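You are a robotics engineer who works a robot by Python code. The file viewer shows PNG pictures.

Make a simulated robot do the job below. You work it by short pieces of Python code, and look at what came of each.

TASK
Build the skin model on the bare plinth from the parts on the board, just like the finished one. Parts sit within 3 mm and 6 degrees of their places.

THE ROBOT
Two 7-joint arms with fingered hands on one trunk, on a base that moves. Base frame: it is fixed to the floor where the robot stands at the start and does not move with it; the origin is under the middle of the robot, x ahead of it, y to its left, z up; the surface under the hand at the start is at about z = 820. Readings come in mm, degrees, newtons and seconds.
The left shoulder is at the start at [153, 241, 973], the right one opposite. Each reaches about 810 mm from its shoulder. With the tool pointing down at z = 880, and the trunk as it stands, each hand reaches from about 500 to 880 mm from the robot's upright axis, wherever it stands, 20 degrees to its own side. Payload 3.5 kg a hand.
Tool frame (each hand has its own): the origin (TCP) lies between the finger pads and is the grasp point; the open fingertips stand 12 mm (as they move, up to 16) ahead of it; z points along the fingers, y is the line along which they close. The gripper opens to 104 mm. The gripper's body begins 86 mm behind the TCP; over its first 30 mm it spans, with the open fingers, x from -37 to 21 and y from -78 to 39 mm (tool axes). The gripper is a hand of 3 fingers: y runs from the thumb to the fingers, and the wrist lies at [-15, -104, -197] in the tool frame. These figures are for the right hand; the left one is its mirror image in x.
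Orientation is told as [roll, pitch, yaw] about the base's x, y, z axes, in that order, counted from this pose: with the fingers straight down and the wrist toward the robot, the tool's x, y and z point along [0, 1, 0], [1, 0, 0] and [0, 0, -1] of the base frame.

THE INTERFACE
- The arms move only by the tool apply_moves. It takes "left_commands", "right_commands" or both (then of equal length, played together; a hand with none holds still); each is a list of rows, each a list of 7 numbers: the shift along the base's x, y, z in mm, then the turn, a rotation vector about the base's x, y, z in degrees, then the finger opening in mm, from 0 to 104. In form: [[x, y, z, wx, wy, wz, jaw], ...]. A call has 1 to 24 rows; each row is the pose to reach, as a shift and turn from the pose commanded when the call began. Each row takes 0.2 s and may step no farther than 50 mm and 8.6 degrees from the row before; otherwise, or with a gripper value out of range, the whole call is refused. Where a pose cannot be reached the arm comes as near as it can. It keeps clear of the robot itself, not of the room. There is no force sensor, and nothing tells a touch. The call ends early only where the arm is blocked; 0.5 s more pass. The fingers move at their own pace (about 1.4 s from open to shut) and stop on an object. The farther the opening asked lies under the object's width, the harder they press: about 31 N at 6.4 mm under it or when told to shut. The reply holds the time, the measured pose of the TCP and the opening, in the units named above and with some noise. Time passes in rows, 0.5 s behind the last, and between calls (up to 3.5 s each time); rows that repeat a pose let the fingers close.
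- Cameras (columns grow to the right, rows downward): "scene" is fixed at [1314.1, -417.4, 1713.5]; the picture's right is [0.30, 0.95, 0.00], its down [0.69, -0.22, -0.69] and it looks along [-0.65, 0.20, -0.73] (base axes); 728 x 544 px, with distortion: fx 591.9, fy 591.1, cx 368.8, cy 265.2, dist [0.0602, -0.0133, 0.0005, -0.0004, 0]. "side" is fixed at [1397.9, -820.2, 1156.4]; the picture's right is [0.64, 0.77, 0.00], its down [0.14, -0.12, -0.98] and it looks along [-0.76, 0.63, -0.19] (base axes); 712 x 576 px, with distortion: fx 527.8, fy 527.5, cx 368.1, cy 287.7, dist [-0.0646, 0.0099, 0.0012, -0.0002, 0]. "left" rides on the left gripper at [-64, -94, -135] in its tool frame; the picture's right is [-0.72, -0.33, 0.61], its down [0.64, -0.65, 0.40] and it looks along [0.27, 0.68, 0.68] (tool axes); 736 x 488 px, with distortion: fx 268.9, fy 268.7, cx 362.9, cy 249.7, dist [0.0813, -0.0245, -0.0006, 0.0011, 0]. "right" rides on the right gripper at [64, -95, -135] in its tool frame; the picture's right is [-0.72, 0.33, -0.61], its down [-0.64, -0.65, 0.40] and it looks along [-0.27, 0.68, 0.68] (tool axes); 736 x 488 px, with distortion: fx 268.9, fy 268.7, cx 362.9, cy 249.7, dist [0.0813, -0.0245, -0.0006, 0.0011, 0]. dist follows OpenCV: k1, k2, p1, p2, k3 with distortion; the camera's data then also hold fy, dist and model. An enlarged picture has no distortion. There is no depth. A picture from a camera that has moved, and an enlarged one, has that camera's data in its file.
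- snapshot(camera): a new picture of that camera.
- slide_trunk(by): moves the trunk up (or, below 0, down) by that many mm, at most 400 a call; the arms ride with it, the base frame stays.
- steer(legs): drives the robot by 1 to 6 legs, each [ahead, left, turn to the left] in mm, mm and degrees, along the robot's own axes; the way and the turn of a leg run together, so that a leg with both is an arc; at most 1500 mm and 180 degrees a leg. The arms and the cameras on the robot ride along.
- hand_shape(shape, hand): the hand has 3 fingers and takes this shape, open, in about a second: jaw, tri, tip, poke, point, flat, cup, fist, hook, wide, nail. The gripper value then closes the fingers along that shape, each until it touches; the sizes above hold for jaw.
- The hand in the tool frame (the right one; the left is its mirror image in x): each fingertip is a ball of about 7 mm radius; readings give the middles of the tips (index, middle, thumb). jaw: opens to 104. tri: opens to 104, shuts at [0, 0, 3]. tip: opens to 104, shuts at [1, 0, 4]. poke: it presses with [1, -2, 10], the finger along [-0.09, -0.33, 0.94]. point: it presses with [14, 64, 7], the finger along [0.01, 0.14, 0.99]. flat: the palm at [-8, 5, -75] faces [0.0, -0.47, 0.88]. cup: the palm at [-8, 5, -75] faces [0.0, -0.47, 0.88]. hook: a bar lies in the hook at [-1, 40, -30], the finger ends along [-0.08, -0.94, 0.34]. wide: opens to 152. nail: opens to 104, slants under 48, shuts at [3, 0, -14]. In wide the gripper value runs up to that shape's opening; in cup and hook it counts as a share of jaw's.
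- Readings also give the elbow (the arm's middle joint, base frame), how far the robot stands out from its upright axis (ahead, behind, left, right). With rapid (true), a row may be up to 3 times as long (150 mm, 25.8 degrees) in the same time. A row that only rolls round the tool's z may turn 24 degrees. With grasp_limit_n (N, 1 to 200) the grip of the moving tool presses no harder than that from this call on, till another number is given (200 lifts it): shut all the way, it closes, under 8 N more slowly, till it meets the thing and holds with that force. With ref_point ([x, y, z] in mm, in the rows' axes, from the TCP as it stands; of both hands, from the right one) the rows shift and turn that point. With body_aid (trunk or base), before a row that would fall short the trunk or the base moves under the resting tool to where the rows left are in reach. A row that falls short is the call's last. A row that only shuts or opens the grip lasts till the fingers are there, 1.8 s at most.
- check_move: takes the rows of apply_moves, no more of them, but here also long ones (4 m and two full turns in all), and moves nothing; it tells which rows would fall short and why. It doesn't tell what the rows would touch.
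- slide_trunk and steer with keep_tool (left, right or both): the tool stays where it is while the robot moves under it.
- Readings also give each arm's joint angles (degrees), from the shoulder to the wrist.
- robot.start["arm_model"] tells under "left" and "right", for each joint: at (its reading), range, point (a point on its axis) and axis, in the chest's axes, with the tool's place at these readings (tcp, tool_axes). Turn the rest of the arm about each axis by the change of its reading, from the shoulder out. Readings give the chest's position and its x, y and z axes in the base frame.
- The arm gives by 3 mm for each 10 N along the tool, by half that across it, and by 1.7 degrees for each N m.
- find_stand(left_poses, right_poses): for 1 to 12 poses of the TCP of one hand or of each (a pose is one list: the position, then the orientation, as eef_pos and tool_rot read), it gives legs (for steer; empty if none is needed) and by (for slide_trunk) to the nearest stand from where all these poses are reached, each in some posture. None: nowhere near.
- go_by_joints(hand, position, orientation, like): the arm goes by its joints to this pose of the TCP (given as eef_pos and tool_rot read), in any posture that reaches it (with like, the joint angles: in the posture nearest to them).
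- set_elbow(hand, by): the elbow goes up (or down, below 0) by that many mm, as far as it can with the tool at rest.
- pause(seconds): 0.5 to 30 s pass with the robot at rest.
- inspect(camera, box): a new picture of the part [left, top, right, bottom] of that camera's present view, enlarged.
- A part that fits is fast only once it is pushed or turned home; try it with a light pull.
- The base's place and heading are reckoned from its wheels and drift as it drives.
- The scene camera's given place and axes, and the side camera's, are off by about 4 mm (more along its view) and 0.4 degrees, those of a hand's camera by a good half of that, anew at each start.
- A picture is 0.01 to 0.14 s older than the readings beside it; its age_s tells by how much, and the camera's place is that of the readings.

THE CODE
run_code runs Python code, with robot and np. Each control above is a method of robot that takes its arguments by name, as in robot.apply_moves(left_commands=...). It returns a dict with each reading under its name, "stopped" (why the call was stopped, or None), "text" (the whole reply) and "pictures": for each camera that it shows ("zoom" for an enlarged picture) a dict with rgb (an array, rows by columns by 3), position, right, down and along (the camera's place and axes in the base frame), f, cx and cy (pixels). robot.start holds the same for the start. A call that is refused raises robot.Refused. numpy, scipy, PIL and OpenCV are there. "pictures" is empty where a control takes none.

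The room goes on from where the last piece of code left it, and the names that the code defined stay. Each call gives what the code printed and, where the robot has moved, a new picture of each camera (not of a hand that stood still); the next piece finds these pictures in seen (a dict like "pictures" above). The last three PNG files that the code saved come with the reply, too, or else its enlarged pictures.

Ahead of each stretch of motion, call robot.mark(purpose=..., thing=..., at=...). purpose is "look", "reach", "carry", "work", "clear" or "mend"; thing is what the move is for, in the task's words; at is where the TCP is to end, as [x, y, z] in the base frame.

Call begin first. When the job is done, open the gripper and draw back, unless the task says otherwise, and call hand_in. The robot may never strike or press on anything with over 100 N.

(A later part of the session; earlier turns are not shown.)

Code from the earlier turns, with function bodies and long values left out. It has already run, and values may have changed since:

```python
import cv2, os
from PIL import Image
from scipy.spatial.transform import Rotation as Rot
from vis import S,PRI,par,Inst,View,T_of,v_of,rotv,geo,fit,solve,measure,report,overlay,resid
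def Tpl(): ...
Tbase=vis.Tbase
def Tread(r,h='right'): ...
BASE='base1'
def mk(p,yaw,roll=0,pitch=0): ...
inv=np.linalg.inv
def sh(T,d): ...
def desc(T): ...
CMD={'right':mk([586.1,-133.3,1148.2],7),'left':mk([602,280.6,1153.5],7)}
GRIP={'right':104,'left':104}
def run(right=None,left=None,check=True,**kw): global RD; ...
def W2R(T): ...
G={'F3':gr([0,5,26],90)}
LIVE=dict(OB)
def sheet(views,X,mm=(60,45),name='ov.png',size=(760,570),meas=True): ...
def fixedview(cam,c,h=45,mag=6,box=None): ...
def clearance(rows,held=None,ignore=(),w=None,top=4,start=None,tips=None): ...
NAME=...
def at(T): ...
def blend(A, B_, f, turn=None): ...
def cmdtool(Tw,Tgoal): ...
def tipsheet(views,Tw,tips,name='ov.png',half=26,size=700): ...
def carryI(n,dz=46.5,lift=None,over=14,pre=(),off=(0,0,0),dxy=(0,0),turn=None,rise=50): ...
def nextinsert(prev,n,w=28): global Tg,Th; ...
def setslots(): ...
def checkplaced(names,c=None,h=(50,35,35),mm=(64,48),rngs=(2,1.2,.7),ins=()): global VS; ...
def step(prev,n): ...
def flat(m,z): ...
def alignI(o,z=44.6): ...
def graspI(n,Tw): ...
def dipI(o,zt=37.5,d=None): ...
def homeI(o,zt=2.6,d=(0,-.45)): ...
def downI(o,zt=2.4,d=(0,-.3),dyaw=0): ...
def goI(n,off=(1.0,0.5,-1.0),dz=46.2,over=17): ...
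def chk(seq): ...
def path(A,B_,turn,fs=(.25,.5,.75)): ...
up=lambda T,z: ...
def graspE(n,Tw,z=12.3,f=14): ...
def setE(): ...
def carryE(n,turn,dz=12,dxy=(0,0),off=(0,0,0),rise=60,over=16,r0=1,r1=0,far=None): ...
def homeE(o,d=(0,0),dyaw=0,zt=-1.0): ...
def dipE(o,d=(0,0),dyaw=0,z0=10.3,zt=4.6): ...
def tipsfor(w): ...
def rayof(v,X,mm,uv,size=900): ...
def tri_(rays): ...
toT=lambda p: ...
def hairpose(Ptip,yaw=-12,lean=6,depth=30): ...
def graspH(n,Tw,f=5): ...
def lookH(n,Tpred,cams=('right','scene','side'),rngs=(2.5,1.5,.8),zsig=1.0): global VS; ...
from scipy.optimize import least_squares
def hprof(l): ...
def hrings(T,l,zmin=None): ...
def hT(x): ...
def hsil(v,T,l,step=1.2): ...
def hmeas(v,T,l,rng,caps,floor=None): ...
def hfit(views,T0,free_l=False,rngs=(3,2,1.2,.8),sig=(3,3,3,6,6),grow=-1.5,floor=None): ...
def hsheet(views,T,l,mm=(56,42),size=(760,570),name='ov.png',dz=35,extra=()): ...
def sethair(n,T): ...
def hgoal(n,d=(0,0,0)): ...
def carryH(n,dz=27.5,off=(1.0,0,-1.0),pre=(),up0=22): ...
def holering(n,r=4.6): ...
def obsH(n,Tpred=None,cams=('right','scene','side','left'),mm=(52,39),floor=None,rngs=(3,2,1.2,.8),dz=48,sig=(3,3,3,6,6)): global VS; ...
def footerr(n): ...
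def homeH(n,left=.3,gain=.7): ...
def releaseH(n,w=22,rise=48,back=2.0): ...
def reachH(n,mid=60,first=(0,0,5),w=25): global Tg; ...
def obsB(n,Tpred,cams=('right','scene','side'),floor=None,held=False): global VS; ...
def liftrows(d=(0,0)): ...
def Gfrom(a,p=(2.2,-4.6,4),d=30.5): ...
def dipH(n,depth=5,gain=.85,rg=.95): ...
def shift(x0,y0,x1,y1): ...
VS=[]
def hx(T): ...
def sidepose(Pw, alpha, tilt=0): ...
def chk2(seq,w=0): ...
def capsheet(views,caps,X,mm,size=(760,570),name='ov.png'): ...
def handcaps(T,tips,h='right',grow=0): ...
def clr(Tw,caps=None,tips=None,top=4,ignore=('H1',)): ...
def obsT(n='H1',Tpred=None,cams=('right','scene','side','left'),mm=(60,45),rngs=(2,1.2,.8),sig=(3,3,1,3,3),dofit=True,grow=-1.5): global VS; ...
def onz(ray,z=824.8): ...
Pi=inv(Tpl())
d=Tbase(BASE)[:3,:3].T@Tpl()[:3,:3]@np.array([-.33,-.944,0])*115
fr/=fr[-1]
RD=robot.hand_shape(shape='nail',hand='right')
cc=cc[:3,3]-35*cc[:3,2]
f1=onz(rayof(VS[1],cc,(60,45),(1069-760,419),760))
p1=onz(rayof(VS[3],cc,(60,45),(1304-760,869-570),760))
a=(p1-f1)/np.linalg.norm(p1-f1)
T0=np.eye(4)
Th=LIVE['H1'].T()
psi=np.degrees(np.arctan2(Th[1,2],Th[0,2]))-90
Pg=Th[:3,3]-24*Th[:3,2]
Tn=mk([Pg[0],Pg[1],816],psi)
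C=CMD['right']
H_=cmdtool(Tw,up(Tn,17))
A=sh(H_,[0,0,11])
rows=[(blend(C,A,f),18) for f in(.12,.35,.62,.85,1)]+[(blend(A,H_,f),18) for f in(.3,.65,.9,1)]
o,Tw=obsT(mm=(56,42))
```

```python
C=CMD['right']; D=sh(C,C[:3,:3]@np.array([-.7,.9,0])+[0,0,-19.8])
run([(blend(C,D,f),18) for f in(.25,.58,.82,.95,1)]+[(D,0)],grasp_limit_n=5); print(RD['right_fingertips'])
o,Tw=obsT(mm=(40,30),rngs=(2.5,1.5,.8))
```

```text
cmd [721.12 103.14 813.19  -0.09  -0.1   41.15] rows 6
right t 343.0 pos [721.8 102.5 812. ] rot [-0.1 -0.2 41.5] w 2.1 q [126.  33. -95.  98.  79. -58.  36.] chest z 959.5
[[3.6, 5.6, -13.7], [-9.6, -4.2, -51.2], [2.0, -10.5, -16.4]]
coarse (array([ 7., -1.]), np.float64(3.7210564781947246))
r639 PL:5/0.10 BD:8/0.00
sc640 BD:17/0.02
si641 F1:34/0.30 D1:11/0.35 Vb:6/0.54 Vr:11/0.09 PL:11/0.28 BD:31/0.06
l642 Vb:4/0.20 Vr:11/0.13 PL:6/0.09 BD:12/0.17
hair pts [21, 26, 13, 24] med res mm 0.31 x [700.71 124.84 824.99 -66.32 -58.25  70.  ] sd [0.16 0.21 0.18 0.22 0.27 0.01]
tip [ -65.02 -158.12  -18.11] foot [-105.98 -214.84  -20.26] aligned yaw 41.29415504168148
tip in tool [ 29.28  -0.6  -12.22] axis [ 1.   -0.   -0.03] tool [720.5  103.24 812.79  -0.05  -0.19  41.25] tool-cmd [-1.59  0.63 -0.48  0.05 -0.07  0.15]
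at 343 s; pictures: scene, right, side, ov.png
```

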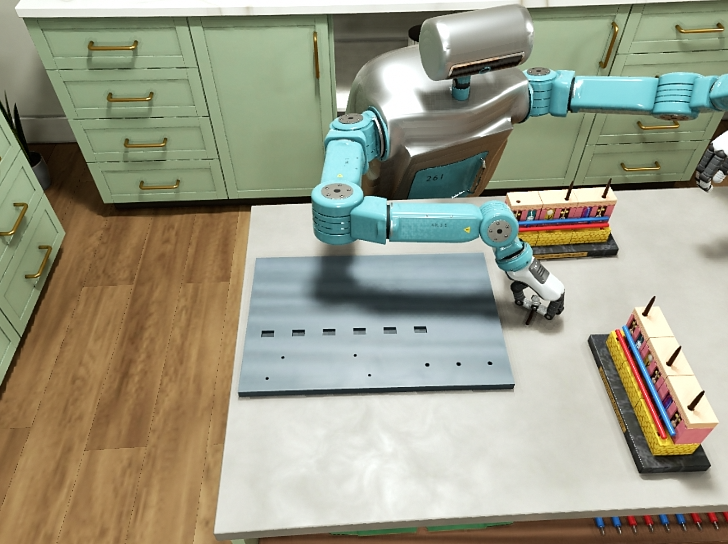

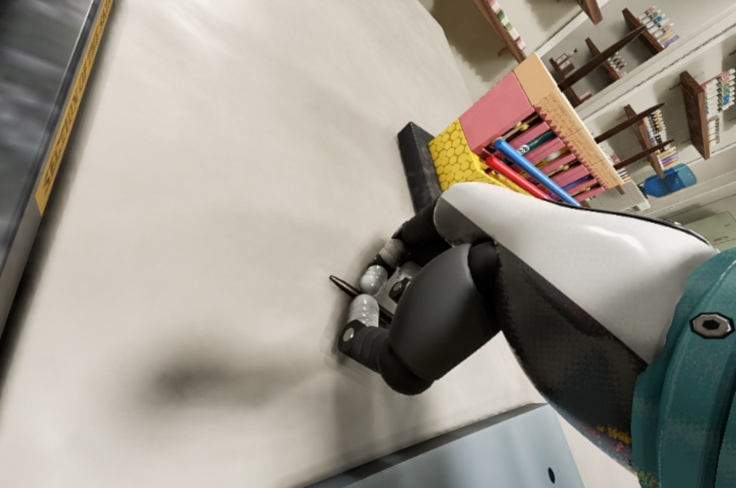

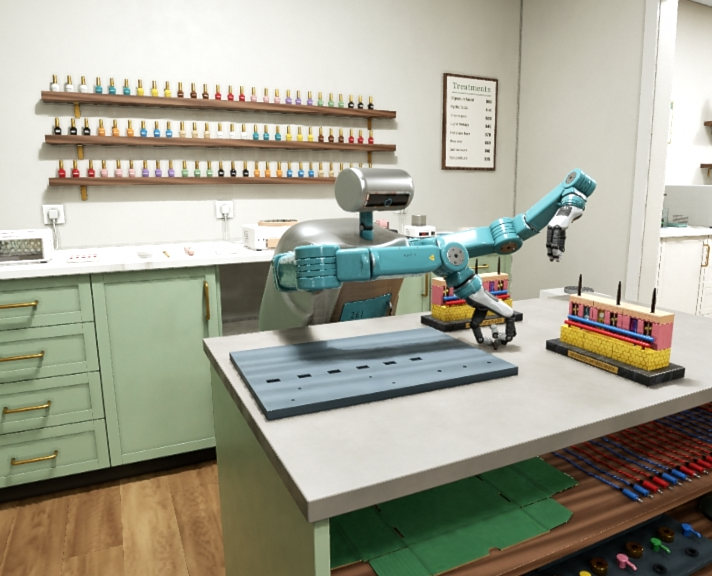

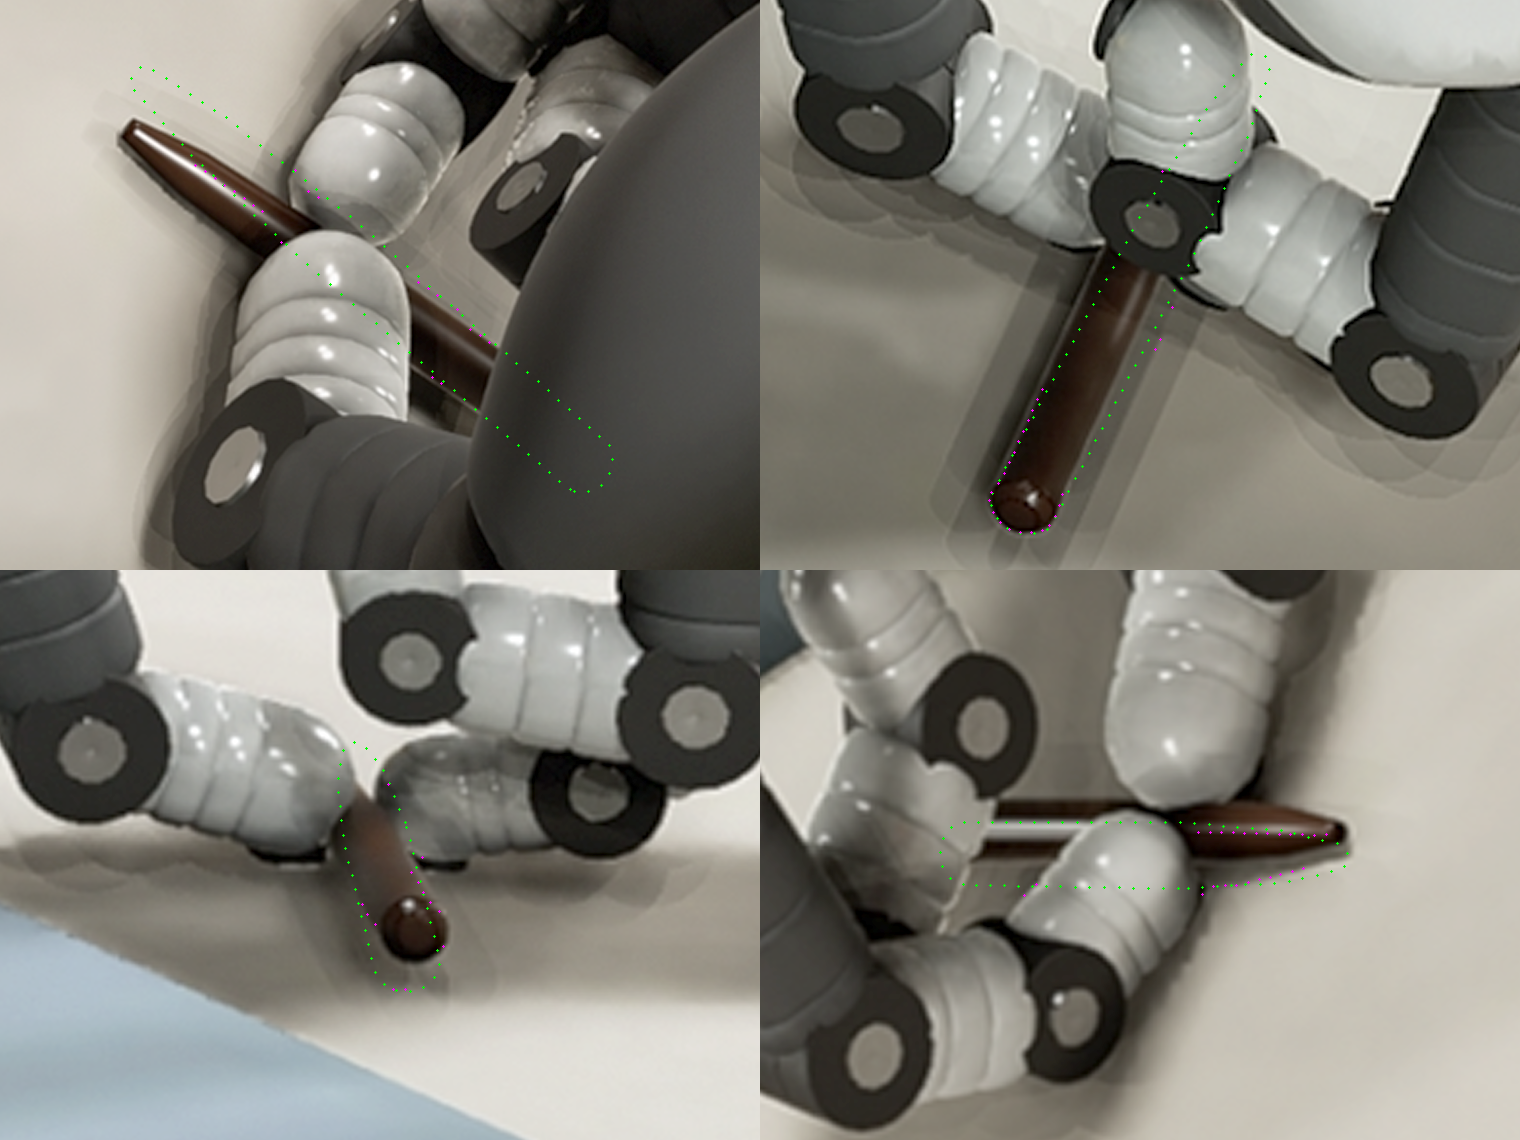

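```python
cc=LIVE['H1'].T(); cc=cc[:3,3]-35*cc[:3,2]
t1=tri_([rayof(VS[0],cc,(40,30),(127,130),760),rayof(VS[3],cc,(40,30),(1343-760,833-570),760)]); f1=tri_([rayof(VS[1],cc,(40,30),(1024-760,508),760),rayof(VS[2],cc,(40,30),(416,931-570),760)]); print(t1,f1,np.linalg.norm(t1-f1))
T0=np.eye(4); T0[:3,2]=(t1-f1)/np.linalg.norm(t1-f1); T0[:3,3]=t1
Th,l=hfit(VS,hT(hx(T0)),rngs=(1.2,.8),grow=-.5); o=sethair('H1',Th); G['H1']=inv(Th)@Tw; print('in tool',(inv(Tw)@Th)[:3,2:].T)
C=CMD['right']; run([(up(C,z),0) for z in(3,9,16)]); print(RD['right_fingertips'])
o,Tw=obsT(Tpred=Tbase(BASE)@Tread(RD,'right')@inv(G['H1']),mm=(40,30),rngs=(2,1.2,.8),grow=-.5)
```

```text
[699.49 119.92 823.54] [748.18  71.45 826.88] 68.78351290427874
hair pts [39, 54, 23, 43] med res mm 0.20 x [699.9  119.17 823.02 -65.7  -66.49  70.  ] sd [0.15 0.14 0.09 0.15 0.14 0.01]
in tool [[  1.    -0.07   0.06]
 [ 25.55  -4.95 -10.27]]
cmd [721.12 103.14 829.19  -0.09  -0.1   41.15] rows 3
right t 344.0 pos [721.8 102.  828.6] rot [ 0.  -0.4 41.4] w 1.0 q [127.  33. -94.  97.  81. -60.  35.] chest z 959.4
[[4.0, 4.4, -12.7], [-8.3, -3.0, -57.2], [3.3, -11.0, -14.7]]
coarse (array([ 0., -1.]), np.float64(3.3724912934944076))
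r646 PL:6/0.01 BD:10/0.01
sc647 PL:7/1.13 BD:17/0.03
si648 F1:36/0.33 F2:4/0.44 D1:16/0.16 D2:4/0.60 Vb:14/0.42 Vr:18/0.04 PL:13/0.31 BD:31/0.03
l649 Vb:5/0.15 Vr:7/0.11 PL:5/0.11 BD:12/0.16
hair pts [39, 51, 27, 51] med res mm 0.23 x [700.3  119.58 837.86 -66.28 -67.72  70.  ] sd [0.13 0.13 0.08 0.14 0.14 0.01]
tip [ -70.24 -158.89   -5.25] foot [-106.7  -218.37    0.52] aligned yaw 45.61641984309725
tip in tool [26.7  -5.89 -9.8 ] axis [ 0.99 -0.08  0.08] tool [722.38 103.4  828.16  -0.16  -0.28  41.22] tool-cmd [ 0.3   0.78 -1.11 -0.06 -0.16  0.13]
at 344 s; pictures: scene, right, side, ov.png
```

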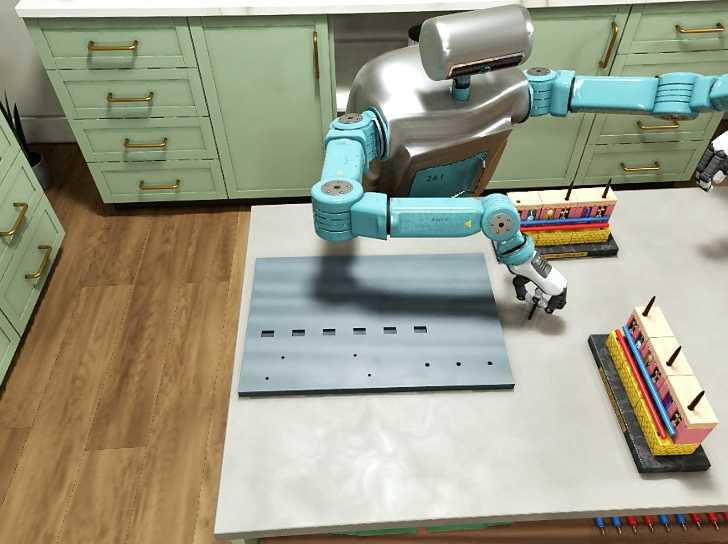

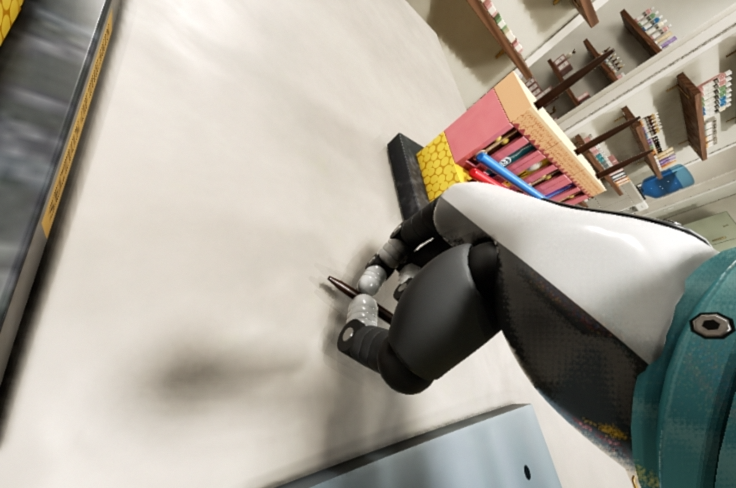

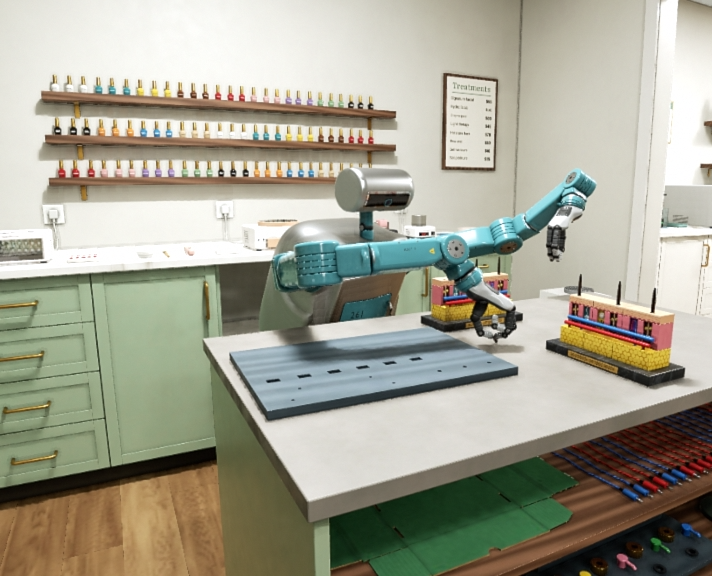

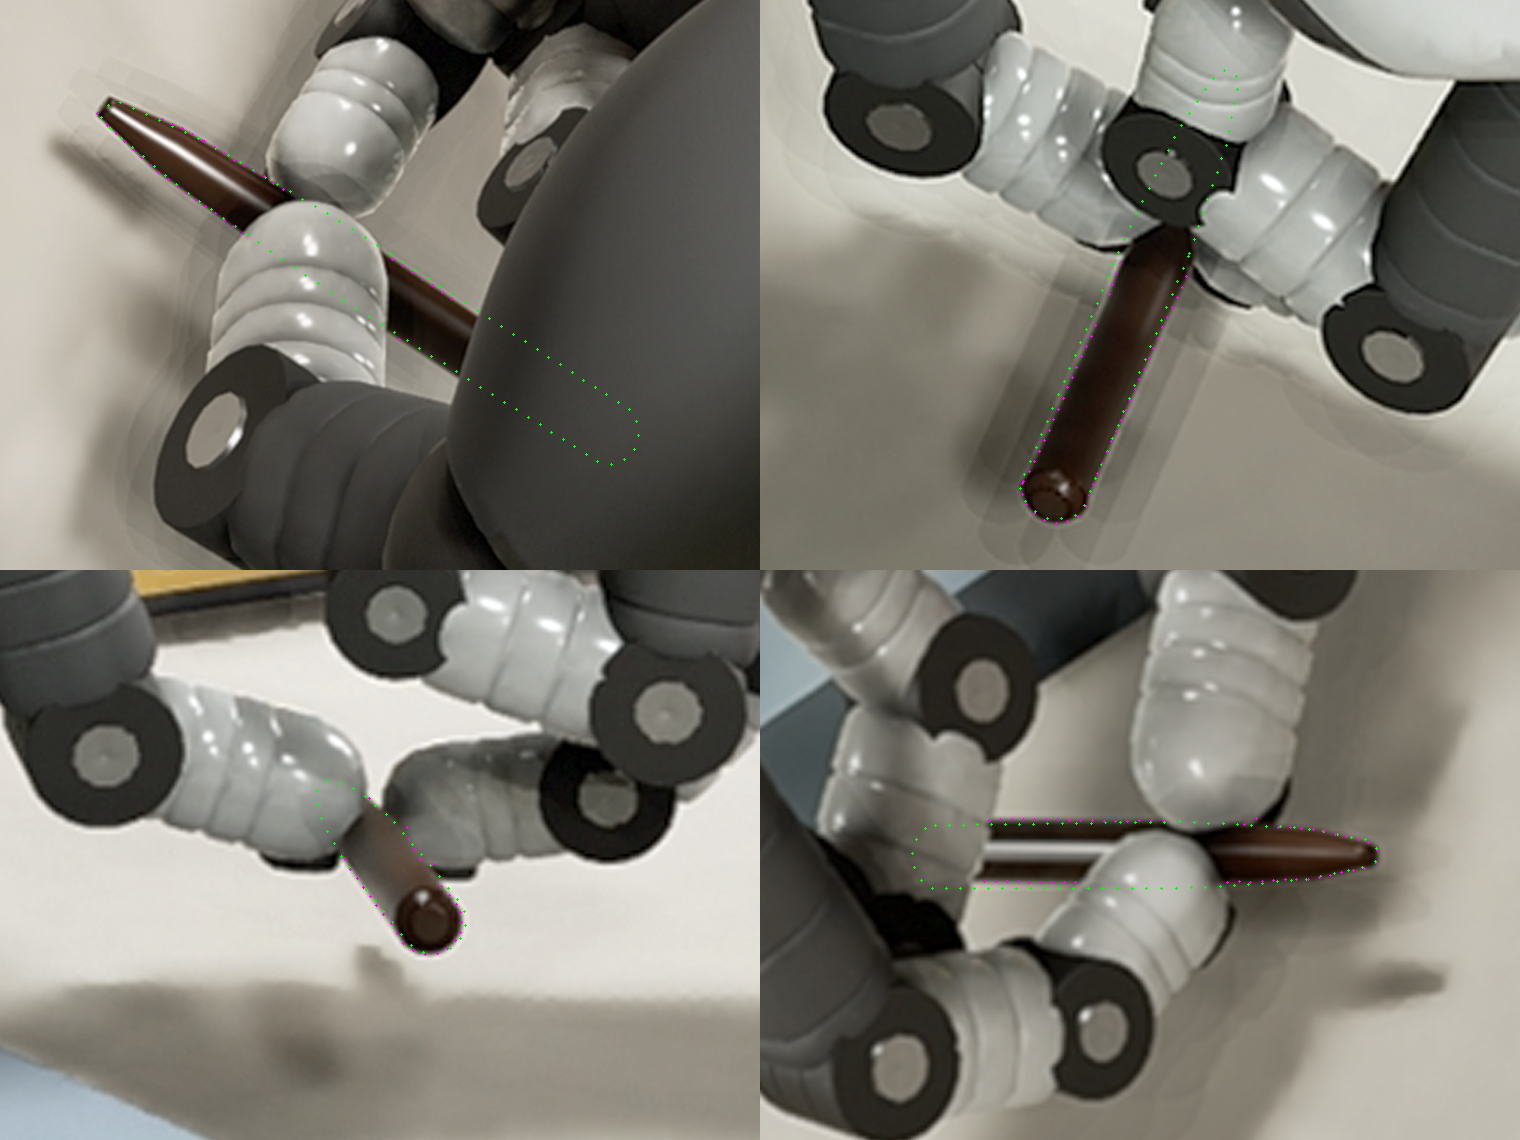

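```python
G['H1']=inv(LIVE['H1'].T())@Tw; Gn0=G['H1'].copy()
pz=robot.inspect(camera='right',box=[310,250,420,340])['pictures']['zoom']['rgb'].copy()
def toolfor(n,alpha,d):
    # world tool pose that holds the hair upright with its tip at the goal + d (plinth axes), fingers toward alpha
    Hh=inv(G[n]); T=sidepose([0,0,0],alpha); a=T[:3,:3]@Hh[:3,2]; w=np.cross(a,[0,0,1]); R=Rot.from_rotvec(w/np.linalg.norm(w)*np.arcsin(np.linalg.norm(w))).as_matrix()
    T[:3,:3]=R@T[:3,:3]; T[:3,3]=hgoal(n,d)[:3,3]-T[:3,:3]@Hh[:3,3]; return T
for al in(112,118,124):
    print(al); M=W2R(toolfor('H1',al,(0,-130,34))); chk2([up(CMD['right'],60),M,W2R(toolfor('H1',al,(0,0,34))),W2R(toolfor('H1',al,(0,0,2)))])
    print(clr(toolfor('H1',al,(0,0,4)),tips=RD['right_fingertips'],top=5))
```

```text
112
every row is in reach | right fingertips at the last pose, as now bent (base frame): [[549.0, 138.0, 966.0], [557.0, 95.0, 951.0], [535.0, 130.0, 966.0]]
[(17.7, 3, 'E1'), (19.7, 6, 'E1'), (20.1, 0, 'E1'), (20.1, 4, 'E1'), (21.4, 7, 'E1')]
118
every row is in reach | right fingertips at the last pose, as now bent (base frame): [[549.0, 139.0, 966.0], [561.0, 97.0, 951.0], [536.0, 129.0, 966.0]]
[(18.7, 3, 'E1'), (19.7, 6, 'E1'), (20.1, 0, 'E1'), (20.6, 4, 'E1'), (22.0, 7, 'E1')]
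124
every row is in reach | right fingertips at the last pose, as now bent (base frame): [[549.0, 140.0, 966.0], [565.0, 99.0, 951.0], [536.0, 129.0, 966.0]]
[(19.7, 6, 'E1'), (20.0, 0, 'E1'), (20.0, 3, 'E1'), (20.8, 4, 'E1'), (22.4, 7, 'E1')]
at 344 s; pictures: scene, side, 2081_zoom.png
```

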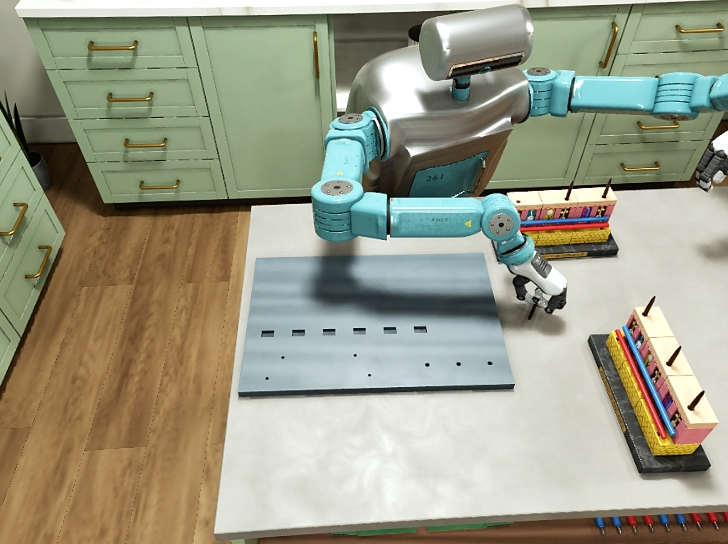

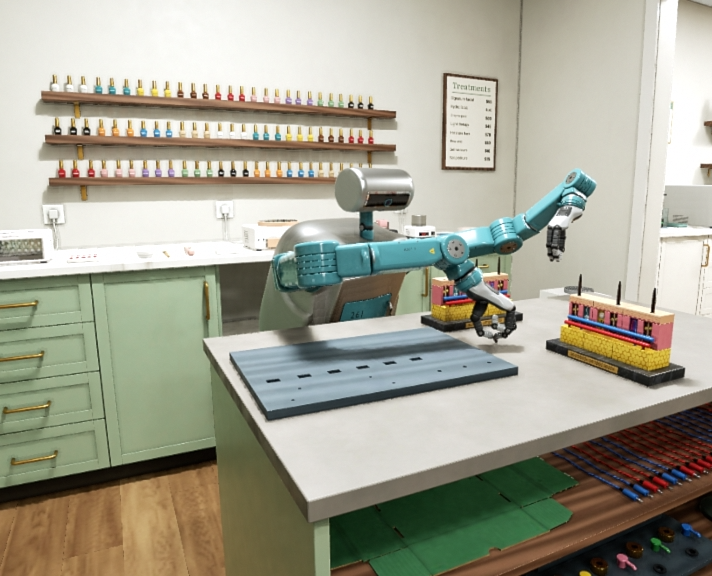

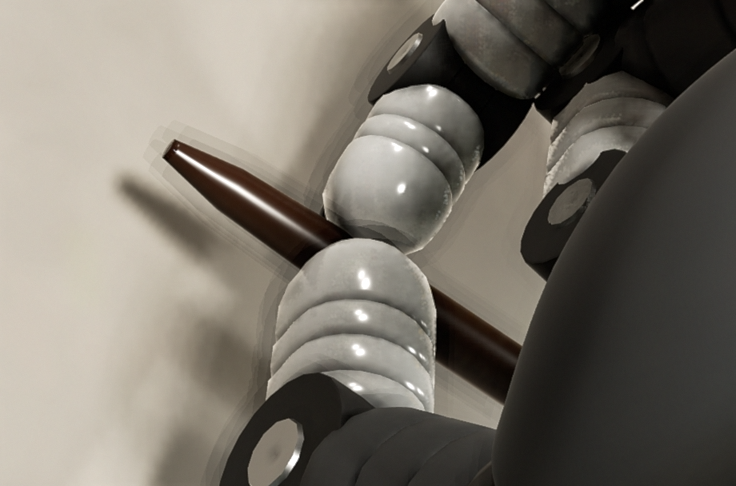

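```python
ALPHA=116; C=CMD['right']; M=W2R(toolfor('H1',ALPHA,(0,-130,30)))
n=15; wt=np.ones(n); wt[:2]=(.35,.75); wt[-3:]=(.8,.5,.22); fp=np.cumsum(wt)/wt.sum()
wr=np.ones(n); wr[:3]=(.15,.5,.85); wr[-2:]=(.65,.3); frr=np.cumsum(wr)/wr.sum(); rows=[]
for a,b in zip(fp,frr):
    T=blend(C,M,b); T[:2,3]=C[:2,3]+(M[:2,3]-C[:2,3])*a**1.6; T[2,3]=C[2,3]+(M[2,3]-C[2,3])*(1-(1-a)**1.25); rows.append((T,0))
print('max turn',max(np.degrees(Rot.from_matrix(rows[i+1][0][:3,:3]@rows[i][0][:3,:3].T).magnitude()) for i in range(n-1)))
cl=clearance(rows,held=('H1',G['H1']),w=0,tips=RD['right_fingertips'],top=5)
assert cl[0][1][0]>12
robot.mark(purpose='carry',thing=NAME['H1'],at=at(W2R(toolfor('H1',ALPHA,(0,0,3)))))
run(rows); print(RD['right_fingertips'],RD['right_elbow'])
pz1=robot.inspect(camera='right',box=[310,250,420,340])['pictures']['zoom']['rgb'].copy(); Image.fromarray(np.hstack([pz,pz1])).save('r.png')
```

```text
max turn 7.727098771921655
clearance [('hand-BD', 45.8, 1), ('hand-E1', 50.0, 1), ('part-BD', 52.9, 2), ('hand-PF', 59.0, 1), ('hand-Ic', 60.1, 1)]
cmd [664.7  119.76 991.62  94.59   4.42  26.24] rows 15
right t 347.4 pos [665.  118.1 992.2] rot [94.6  4.6 26.2] w 0.7 q [ 95.  50. -62. 105. 139. -26.  42.] chest z 960.5
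[[4.0, 4.4, -12.7], [-8.3, -3.0, -57.2], [3.3, -11.0, -14.7]] [488.1, -315.0, 895.0]
at 347 s; pictures: scene, right, side, r.png
```

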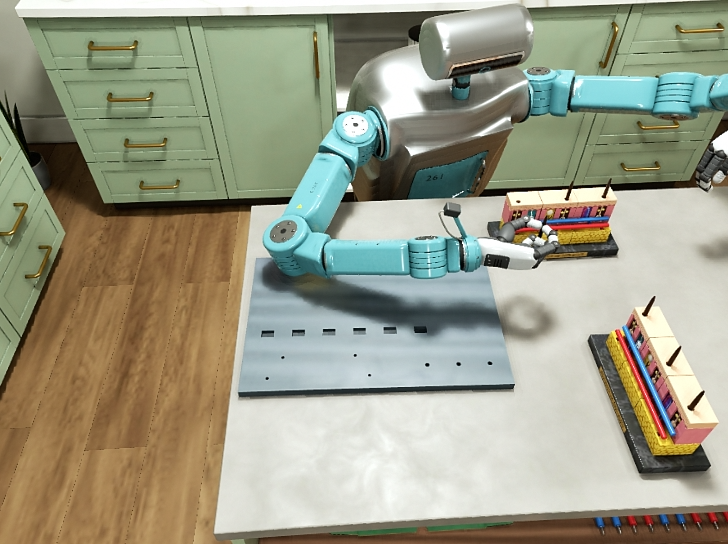

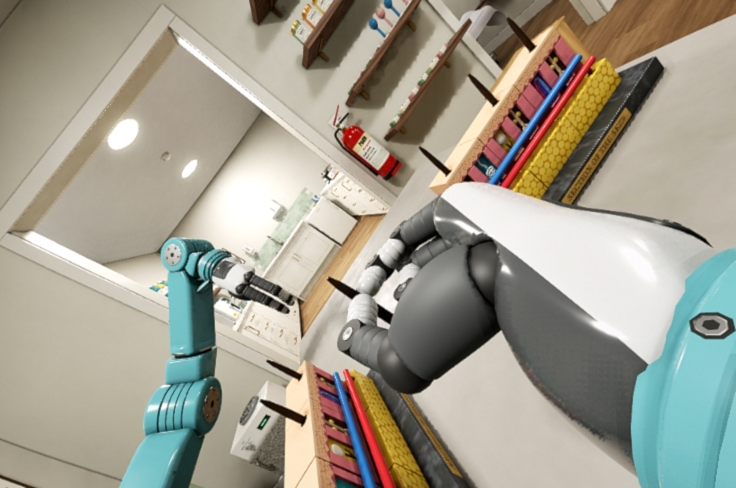

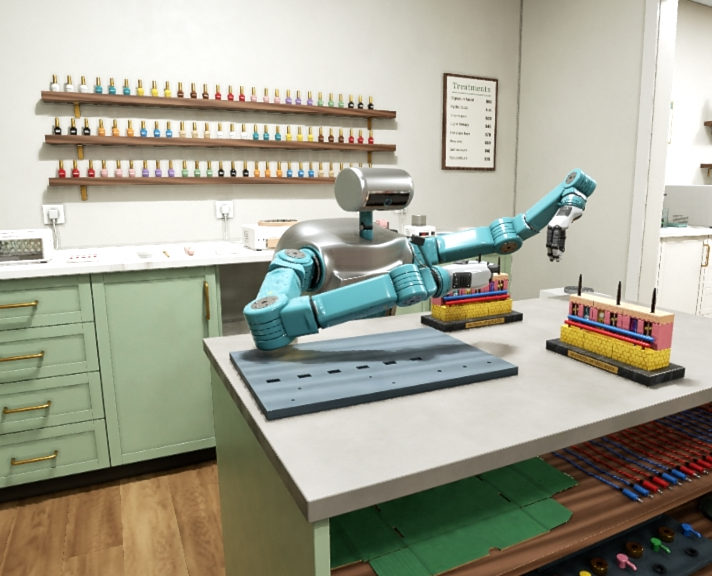

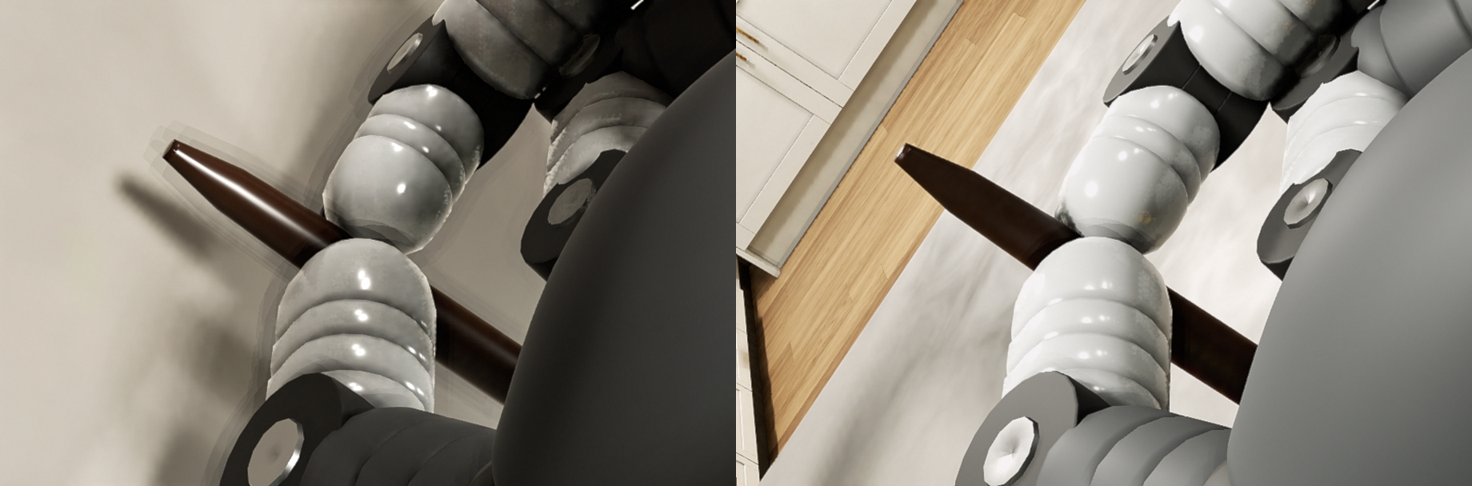

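```python
p=robot.inspect(camera='side',box=[220,285,340,380])['pictures']['zoom']['rgb']; Image.fromarray(p).save('r.png')
bd=LIVE['BD']; print(bd.deps, S[bd.deps[0]])
V3=[]
for cam in('scene','side'):
    v=fixedview(cam,bd.T()[:3,3],h=200,mag=2.5,box=(225,240,530,410) if cam=='scene' else (215,310,530,430)); v.insts=[bd]; V3.append(v)
fit(V3,[v.loc[1] for v in V3],(2,1.2,.7)); report(V3); print([S[v.loc[1]] for v in V3]); sheet(V3,bd.T()[:3,3],(300,225))
```

```text
['b:BD', 'zb'] [ 650.51 -200.69   74.63]
sc651 BD:72/0.02
si652 BD:104/0.10
[array([ 0.17,  0.05,  0.04,  0.  , -0.  , -0.  ]), array([ 0.16,  0.02, -0.06, -0.  , -0.  , -0.  ])]
at 347 s; pictures: r.png, ov.png
```

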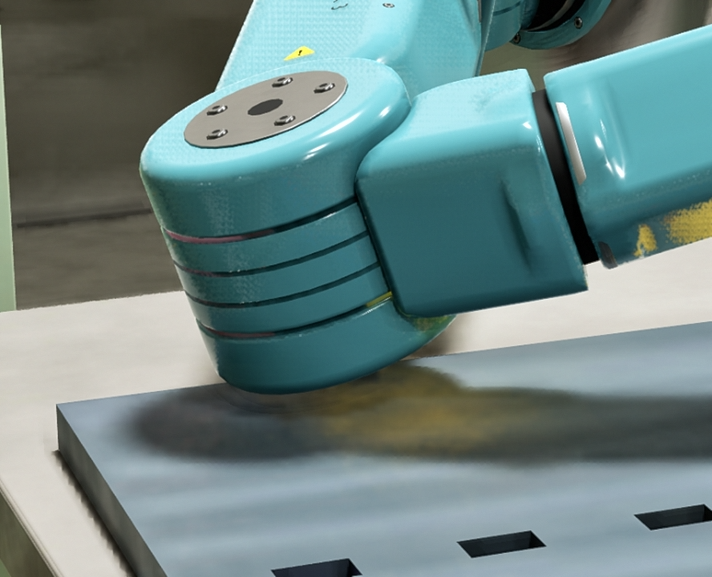

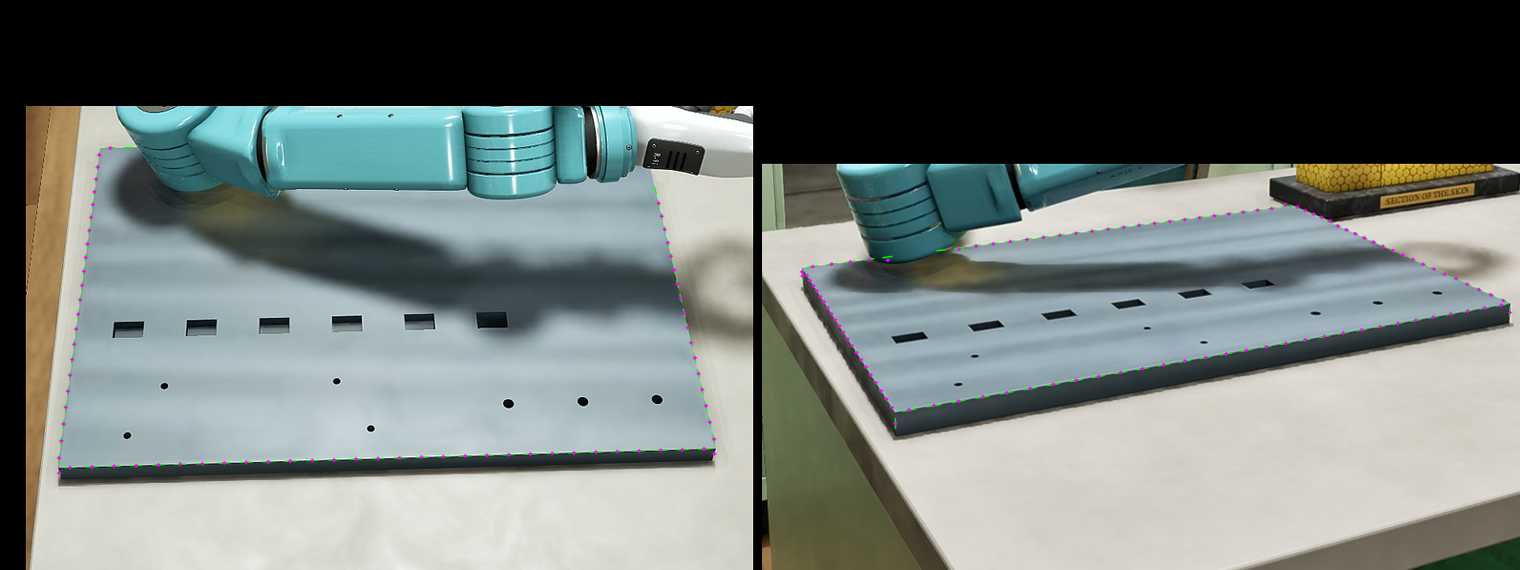

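```python
robot.mark(purpose='carry',thing=NAME['H1'],at=at(W2R(toolfor('H1',ALPHA,(0,0,3)))))
RD=robot.set_elbow(hand='right',by=130); print(RD['text'])
pz2=robot.inspect(camera='right',box=[310,250,420,340])['pictures']['zoom']['rgb'].copy(); Image.fromarray(np.hstack([pz1,pz2])).save('r.png')
```

```text
time_s: 348.3
left_eef_pos: [632.4, 491.4, 976.9]
left_tool_rot: [-0.1, 0.0, -80.0]
left_grip_width: 19.3
left_shape: jaw
left_fingertips: [[-6.4, 17.4, 3.8], [11.1, 17.0, 4.1], [-0.3, -18.1, 3.6]]
left_joint angles: [124.3, 43.8, -56.9, 55.2, 111.4, -113.5, -58.5]
left_elbow: [400.6, 569.7, 1011.8]
right_eef_pos: [666.0, 119.2, 992.3]
right_tool_rot: [94.6, 4.6, 26.3]
right_grip_width: 0.7
right_shape: nail
right_fingertips: [[4.0, 4.4, -12.7], [-8.3, -3.0, -57.2], [3.3, -11.0, -14.7]]
right_joint angles: [107.4, 53.2, -78.8, 104.8, 163.0, -21.9, 23.1]
right_elbow: [486.2, -323.1, 936.3]
right hand out of reach, approached as far as the arm can: row 1
trunk travel left (down, up): [-55.0, 699.0]
robot x, y, heading: [64.7, 95.8, 6.9]
stands out: [668.0, 240.0, 506.0, 535.0]
chest position: [211.5, 112.2, 960.4]
chest axes: [[0.9099, 0.1115, -0.3995], [-0.1217, 0.9926, -0.0001], [0.3965, 0.0487, 0.9167]]
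at 348 s; pictures: scene, side, r.png
```

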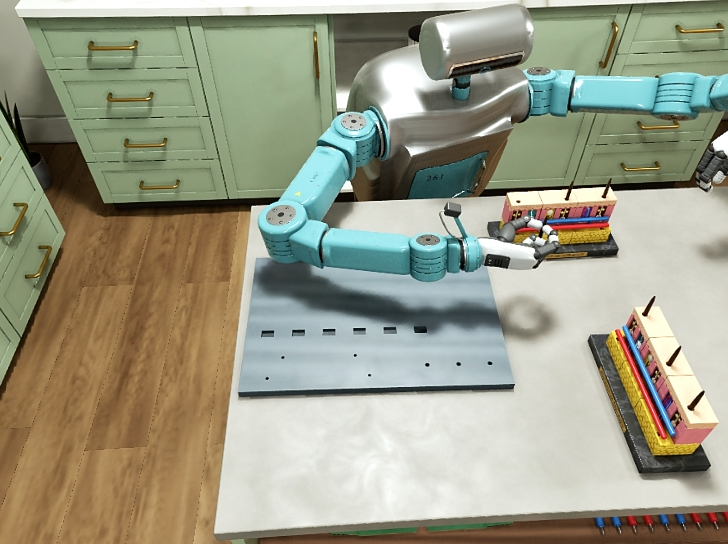

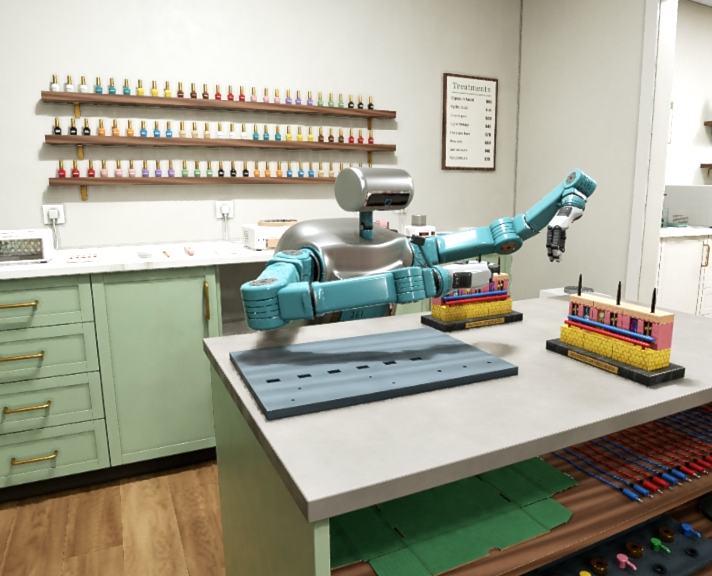

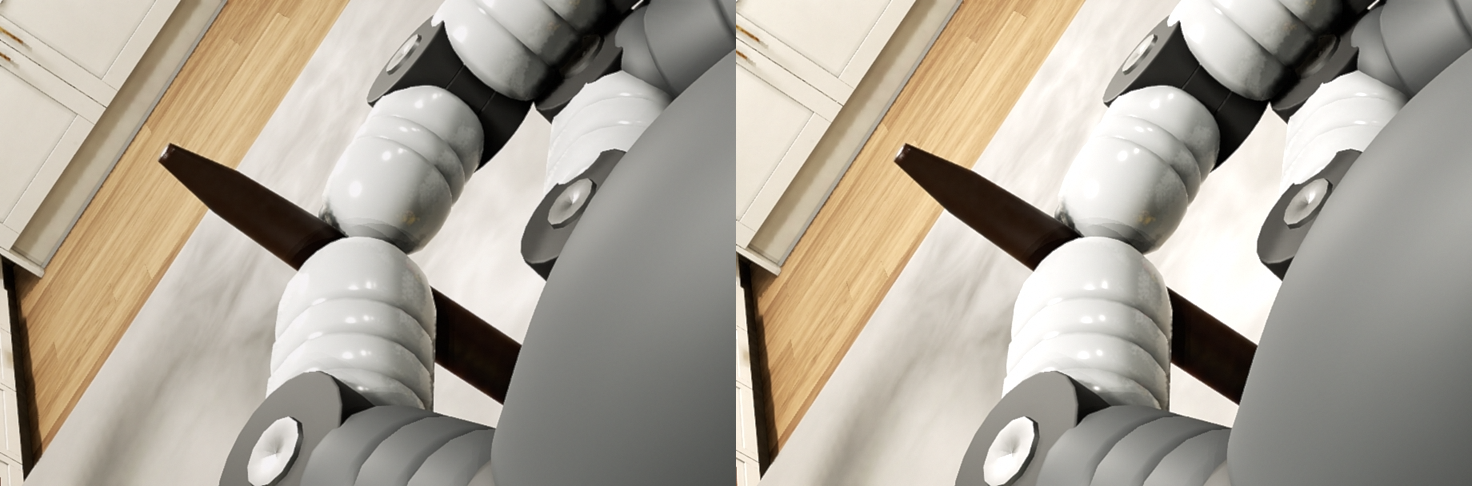

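```python
AM=robot.start['arm_model']['right']; Q0=np.array(AM['at']); QR=np.array(AM['range']); AP=np.array(AM['point']); AX=np.array(AM['axis'])
def chestT(rd=None,dz=0):
    rd=rd or RD; T=np.eye(4); T[:3,:3]=np.array(rd['chest axes']).T; T[:3,3]=np.array(rd['chest position'])+[0,0,dz]; return T
def FK(q,Tc):
    T=np.eye(4); pts=[]; axs=[]
    for i in range(7):
        pts.append((Tc@T@np.r_[AP[i],1])[:3]); axs.append((Tc@T)[:3,:3]@AX[i])
        R=Rot.from_rotvec(AX[i]/np.linalg.norm(AX[i])*np.radians(q[i]-Q0[i])).as_matrix(); M_=np.eye(4); M_[:3,:3]=R; M_[:3,3]=AP[i]-R@AP[i]; T=T@M_
    E=np.eye(4); E[:3,:3]=np.array(AM['tool_axes']).T; E[:3,3]=AM['tcp']; return Tc@T@E,np.array(pts),np.array(axs)
print([k for k in RD if 'chest' in k or 'joint' in k])
q=np.array(RD['right_joint angles']); Tc=chestT(); E,pts,axs=FK(q,Tc); print(desc(E),pts.round(0),RD['right_elbow'])
def IK(Tt_,q0,Tc,ez=None,q5=None):
    def f(q):
        E,p,_=FK(q,Tc); r=[*(E[:3,3]-Tt_[:3,3]),*(200*Rot.from_matrix(E[:3,:3]@Tt_[:3,:3].T).as_rotvec())]
        r.append((p[3,2]-ez)*.5 if ez is not None else (q[4]-q5)*2); return r
    s=least_squares(f,q0); return s.x,np.abs(s.fun).max(),FK(s.x,Tc)[1][3]
# table edge
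v=V3[0]; ps=robot.snapshot(camera='scene')['pictures']['scene']
def pix2z(p,u,z):
    K=np.array([[591.9,0,368.8],[0,591.1,265.2],[0,0,1]]); x=cv2.undistortPoints(np.array([[u]],float),K,np.array([0.0602,-0.0133,0.0005,-0.0004,0]))[0,0]; d=x[0]*np.array(p['right'])+x[1]*np.array(p['down'])+np.array(p['along']); c=np.array(p['position']); return c+d*(z-c[2])/d[2]
print('table corner',pix2z(ps,(251,206),821.5),'edge',pix2z(ps,(480,196),821.5),pix2z(ps,(215,532),821.5))
print('board',[ (LIVE['BD'].T()@np.array([a*S['dB'][0]/2,b*S['dB'][1]/2,0,1]))[:2].round(0) for a in(-1,1) for b in(-1,1)])
for dz in(0,80,150):
  for al in(105,116,128):
    Tf=W2R(toolfor('H1',al,(0,0,4))); out=[]; qq=q.copy()
    for q5 in(160,145,130,110):
        qq,e,el=IK(Tf,qq,chestT(dz=dz),q5=q5); out.append('q5 %d el %s q4 %d q6 %d%s'%(q5,el.round(0),qq[3],qq[5],'' if e<.5 else ' X'))
    print(dz,al,' | '.join(out))
```

```text
['left_joint angles', 'right_joint angles', 'chest position', 'chest axes']
[666.42 119.32 991.87  94.75   4.68  26.47] [[ 251.  -58.  952.]
 [ 259. -124.  952.]
 [ 321. -190.  947.]
 [ 487. -323.  936.]
 [ 559. -263.  946.]
 [ 658. -103.  969.]
 [ 668.  -49.  970.]] [486.2, -323.1, 936.3]
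table corner [ 254.54 -368.75  821.5 ] edge [377.24 144.45 821.5 ] [ 949.51 -535.29  821.5 ]
board [array([ 740., -469.]), array([ 436., -385.]), array([865., -16.]), array([561.,  68.])]
0 105 q5 160 el [ 466. -344.  980.] q4 143 q6 24 | q5 145 el [ 465. -334. 1025.] q4 143 q6 29 | q5 130 el [ 459. -296. 1102.] q4 143 q6 41 | q5 110 el [ 443. -223. 1173.] q4 140 q6 58 X
0 116 q5 160 el [ 465. -346.  945.] q4 135 q6 3 | q5 145 el [ 465. -346.  951.] q4 135 q6 4 | q5 130 el [ 466. -346.  960.] q4 135 q6 5 | q5 110 el [ 466. -342.  992.] q4 135 q6 11
0 128 q5 160 el [ 476. -333.  918.] q4 125 q6 -15 | q5 145 el [ 475. -330.  898.] q4 125 q6 -18 | q5 130 el [ 473. -323.  871.] q4 125 q6 -22 | q5 110 el [ 466. -293.  810.] q4 125 q6 -35
80 105 q5 160 el [ 448. -345.  945.] q4 140 q6 19 | q5 145 el [ 460. -344.  977.] q4 140 q6 22 | q5 130 el [ 478. -333. 1031.] q4 140 q6 30 | q5 110 el [ 504. -266. 1140.] q4 137 q6 54 X
80 116 q5 160 el [ 451. -343.  948.] q4 132 q6 0 | q5 145 el [ 451. -343.  948.] q4 132 q6 0 | q5 130 el [ 452. -343.  949.] q4 132 q6 0 | q5 110 el [ 453. -343.  952.] q4 132 q6 1
80 128 q5 160 el [ 464. -329.  944.] q4 122 q6 -18 | q5 145 el [ 457. -325.  922.] q4 122 q6 -20 | q5 130 el [ 447. -317.  894.] q4 122 q6 -25 | q5 110 el [ 425. -283.  834.] q4 122 q6 -38
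150 105 q5 160 el [ 405. -335.  941.] q4 132 q6 9 | q5 145 el [ 414. -337.  953.] q4 132 q6 11 | q5 130 el [ 429. -339.  973.] q4 132 q6 14 | q5 110 el [ 506. -299. 1099.] q4 132 q6 44 X
150 116 q5 160 el [ 426. -333.  960.] q4 125 q6 -5 | q5 145 el [ 421. -332.  953.] q4 125 q6 -6 | q5 130 el [ 415. -330.  944.] q4 125 q6 -8 | q5 110 el [ 399. -320.  919.] q4 125 q6 -14
150 128 q5 160 el [ 448. -321.  970.] q4 116 q6 -22 | q5 145 el [ 435. -315.  947.] q4 116 q6 -25 | q5 130 el [ 418. -304.  918.] q4 116 q6 -30 | q5 110 el [ 384. -262.  863.] q4 116 q6 -45
at 348 s; pictures: none, as the robot has not moved
```

```python
def simik(seq,q,Tc,W=np.ones(7),k=0.0,sub=4):
    out=[]; q=np.array(q,float); Tp=FK(q,Tc)[0]; mid_=QR.mean(1); hr=(QR[:,1]-QR[:,0])/2
    for T in seq:
        for f in np.arange(1,sub+1)/sub:
            Tg_=blend(Tp,T,f)
            for it in range(3):
                E,p,a=FK(q,Tc); J=np.vstack([np.cross(a,E[:3,3]-p).T,200*a.T]); e=np.r_[Tg_[:3,3]-E[:3,3],200*Rot.from_matrix(Tg_[:3,:3]@E[:3,:3].T).as_rotvec()]
                Wi=np.diag(1/W); Jp=Wi@J.T@np.linalg.inv(J@Wi@J.T+1e-2*np.eye(6)); u=(q-mid_)/hr; g=-k*u**5*(it==0)
                q=np.clip(q+np.degrees(Jp@e)+(np.eye(7)-Jp@J)@g,QR[:,0]+1,QR[:,1]-1)
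        Tp=T; out.append(np.r_[q,FK(q,Tc)[1][3]])
    return np.array(out)
for k in(0,2,5): print('last stretch, k',k,simik([r[0] for r in rows],[127,33,-94,97,81,-60,35],Tc,k=k)[-1].round(0))
for al in(108,111,116):
    C=CMD['right']; E1_=W2R(toolfor('H1',al,(0,0,29))); seq=[blend(C,E1_,f) for f in np.linspace(0,1,9)[1:]]+[W2R(toolfor('H1',al,(0,0,z))) for z in(18,4)]
    for k in(0,3,8):
        r=simik(seq,q,Tc,k=k); print(al,k,'elbow z',r[:,9].round(0),'end q',r[-1,:7].round(0))
    chk2(seq)
```

```text
last stretch, k 0 [  95.   51.  -63.  105.  140.  -25.   42.  488. -316.  899.]
last stretch, k 2 [  90.   49.  -55.  105.  131.  -28.   49.  488. -309.  880.]
last stretch, k 5 [  84.   46.  -47.  105.  122.  -33.   55.  489. -299.  859.]
108 0 elbow z [940. 944. 951. 958. 967. 975. 984. 994. 985. 974.] end q [ 122.   59. -102.  141.  157.   19.   29.]
108 3 elbow z [ 934.  935.  942.  954.  972.  992. 1010. 1025. 1018. 1008.] end q [ 135.   57. -116.  141.  142.   23.   47.]
108 8 elbow z [ 925.  922.  928.  946.  981. 1011. 1029. 1041. 1030. 1017.] end q [ 138.   56. -119.  141.  139.   24.   51.]
every row is in reach | right fingertips at the last pose, as now bent (base frame): [[549.0, 137.0, 968.0], [554.0, 94.0, 953.0], [535.0, 130.0, 968.0]]
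111 0 elbow z [939. 943. 948. 954. 961. 968. 976. 984. 974. 962.] end q [118.  60. -97. 139. 158.  13.  28.]
111 3 elbow z [ 933.  933.  937.  945.  959.  978.  996. 1013. 1006.  996.] end q [ 131.   58. -111.  139.  137.   17.   51.]
111 8 elbow z [ 924.  919.  922.  932.  956.  992. 1016. 1030. 1020. 1008.] end q [ 135.   57. -116.  139.  132.   19.   57.]
every row is in reach | right fingertips at the last pose, as now bent (base frame): [[549.0, 138.0, 968.0], [556.0, 94.0, 953.0], [535.0, 130.0, 968.0]]
116 0 elbow z [938. 941. 944. 948. 952. 957. 963. 969. 959. 946.] end q [111.  60. -90. 135. 158.   4.  27.]
116 3 elbow z [932. 930. 930. 933. 940. 950. 964. 981. 973. 962.] end q [118.  59. -97. 135. 127.   6.  59.]
116 8 elbow z [ 922.  915.  912.  914.  921.  935.  968. 1001.  992.  981.] end q [ 125.   59. -105.  135.  114.   10.   73.]
every row is in reach | right fingertips at the last pose, as now bent (base frame): [[549.0, 138.0, 968.0], [560.0, 96.0, 953.0], [535.0, 130.0, 968.0]]
at 348 s; pictures: scene, side
```

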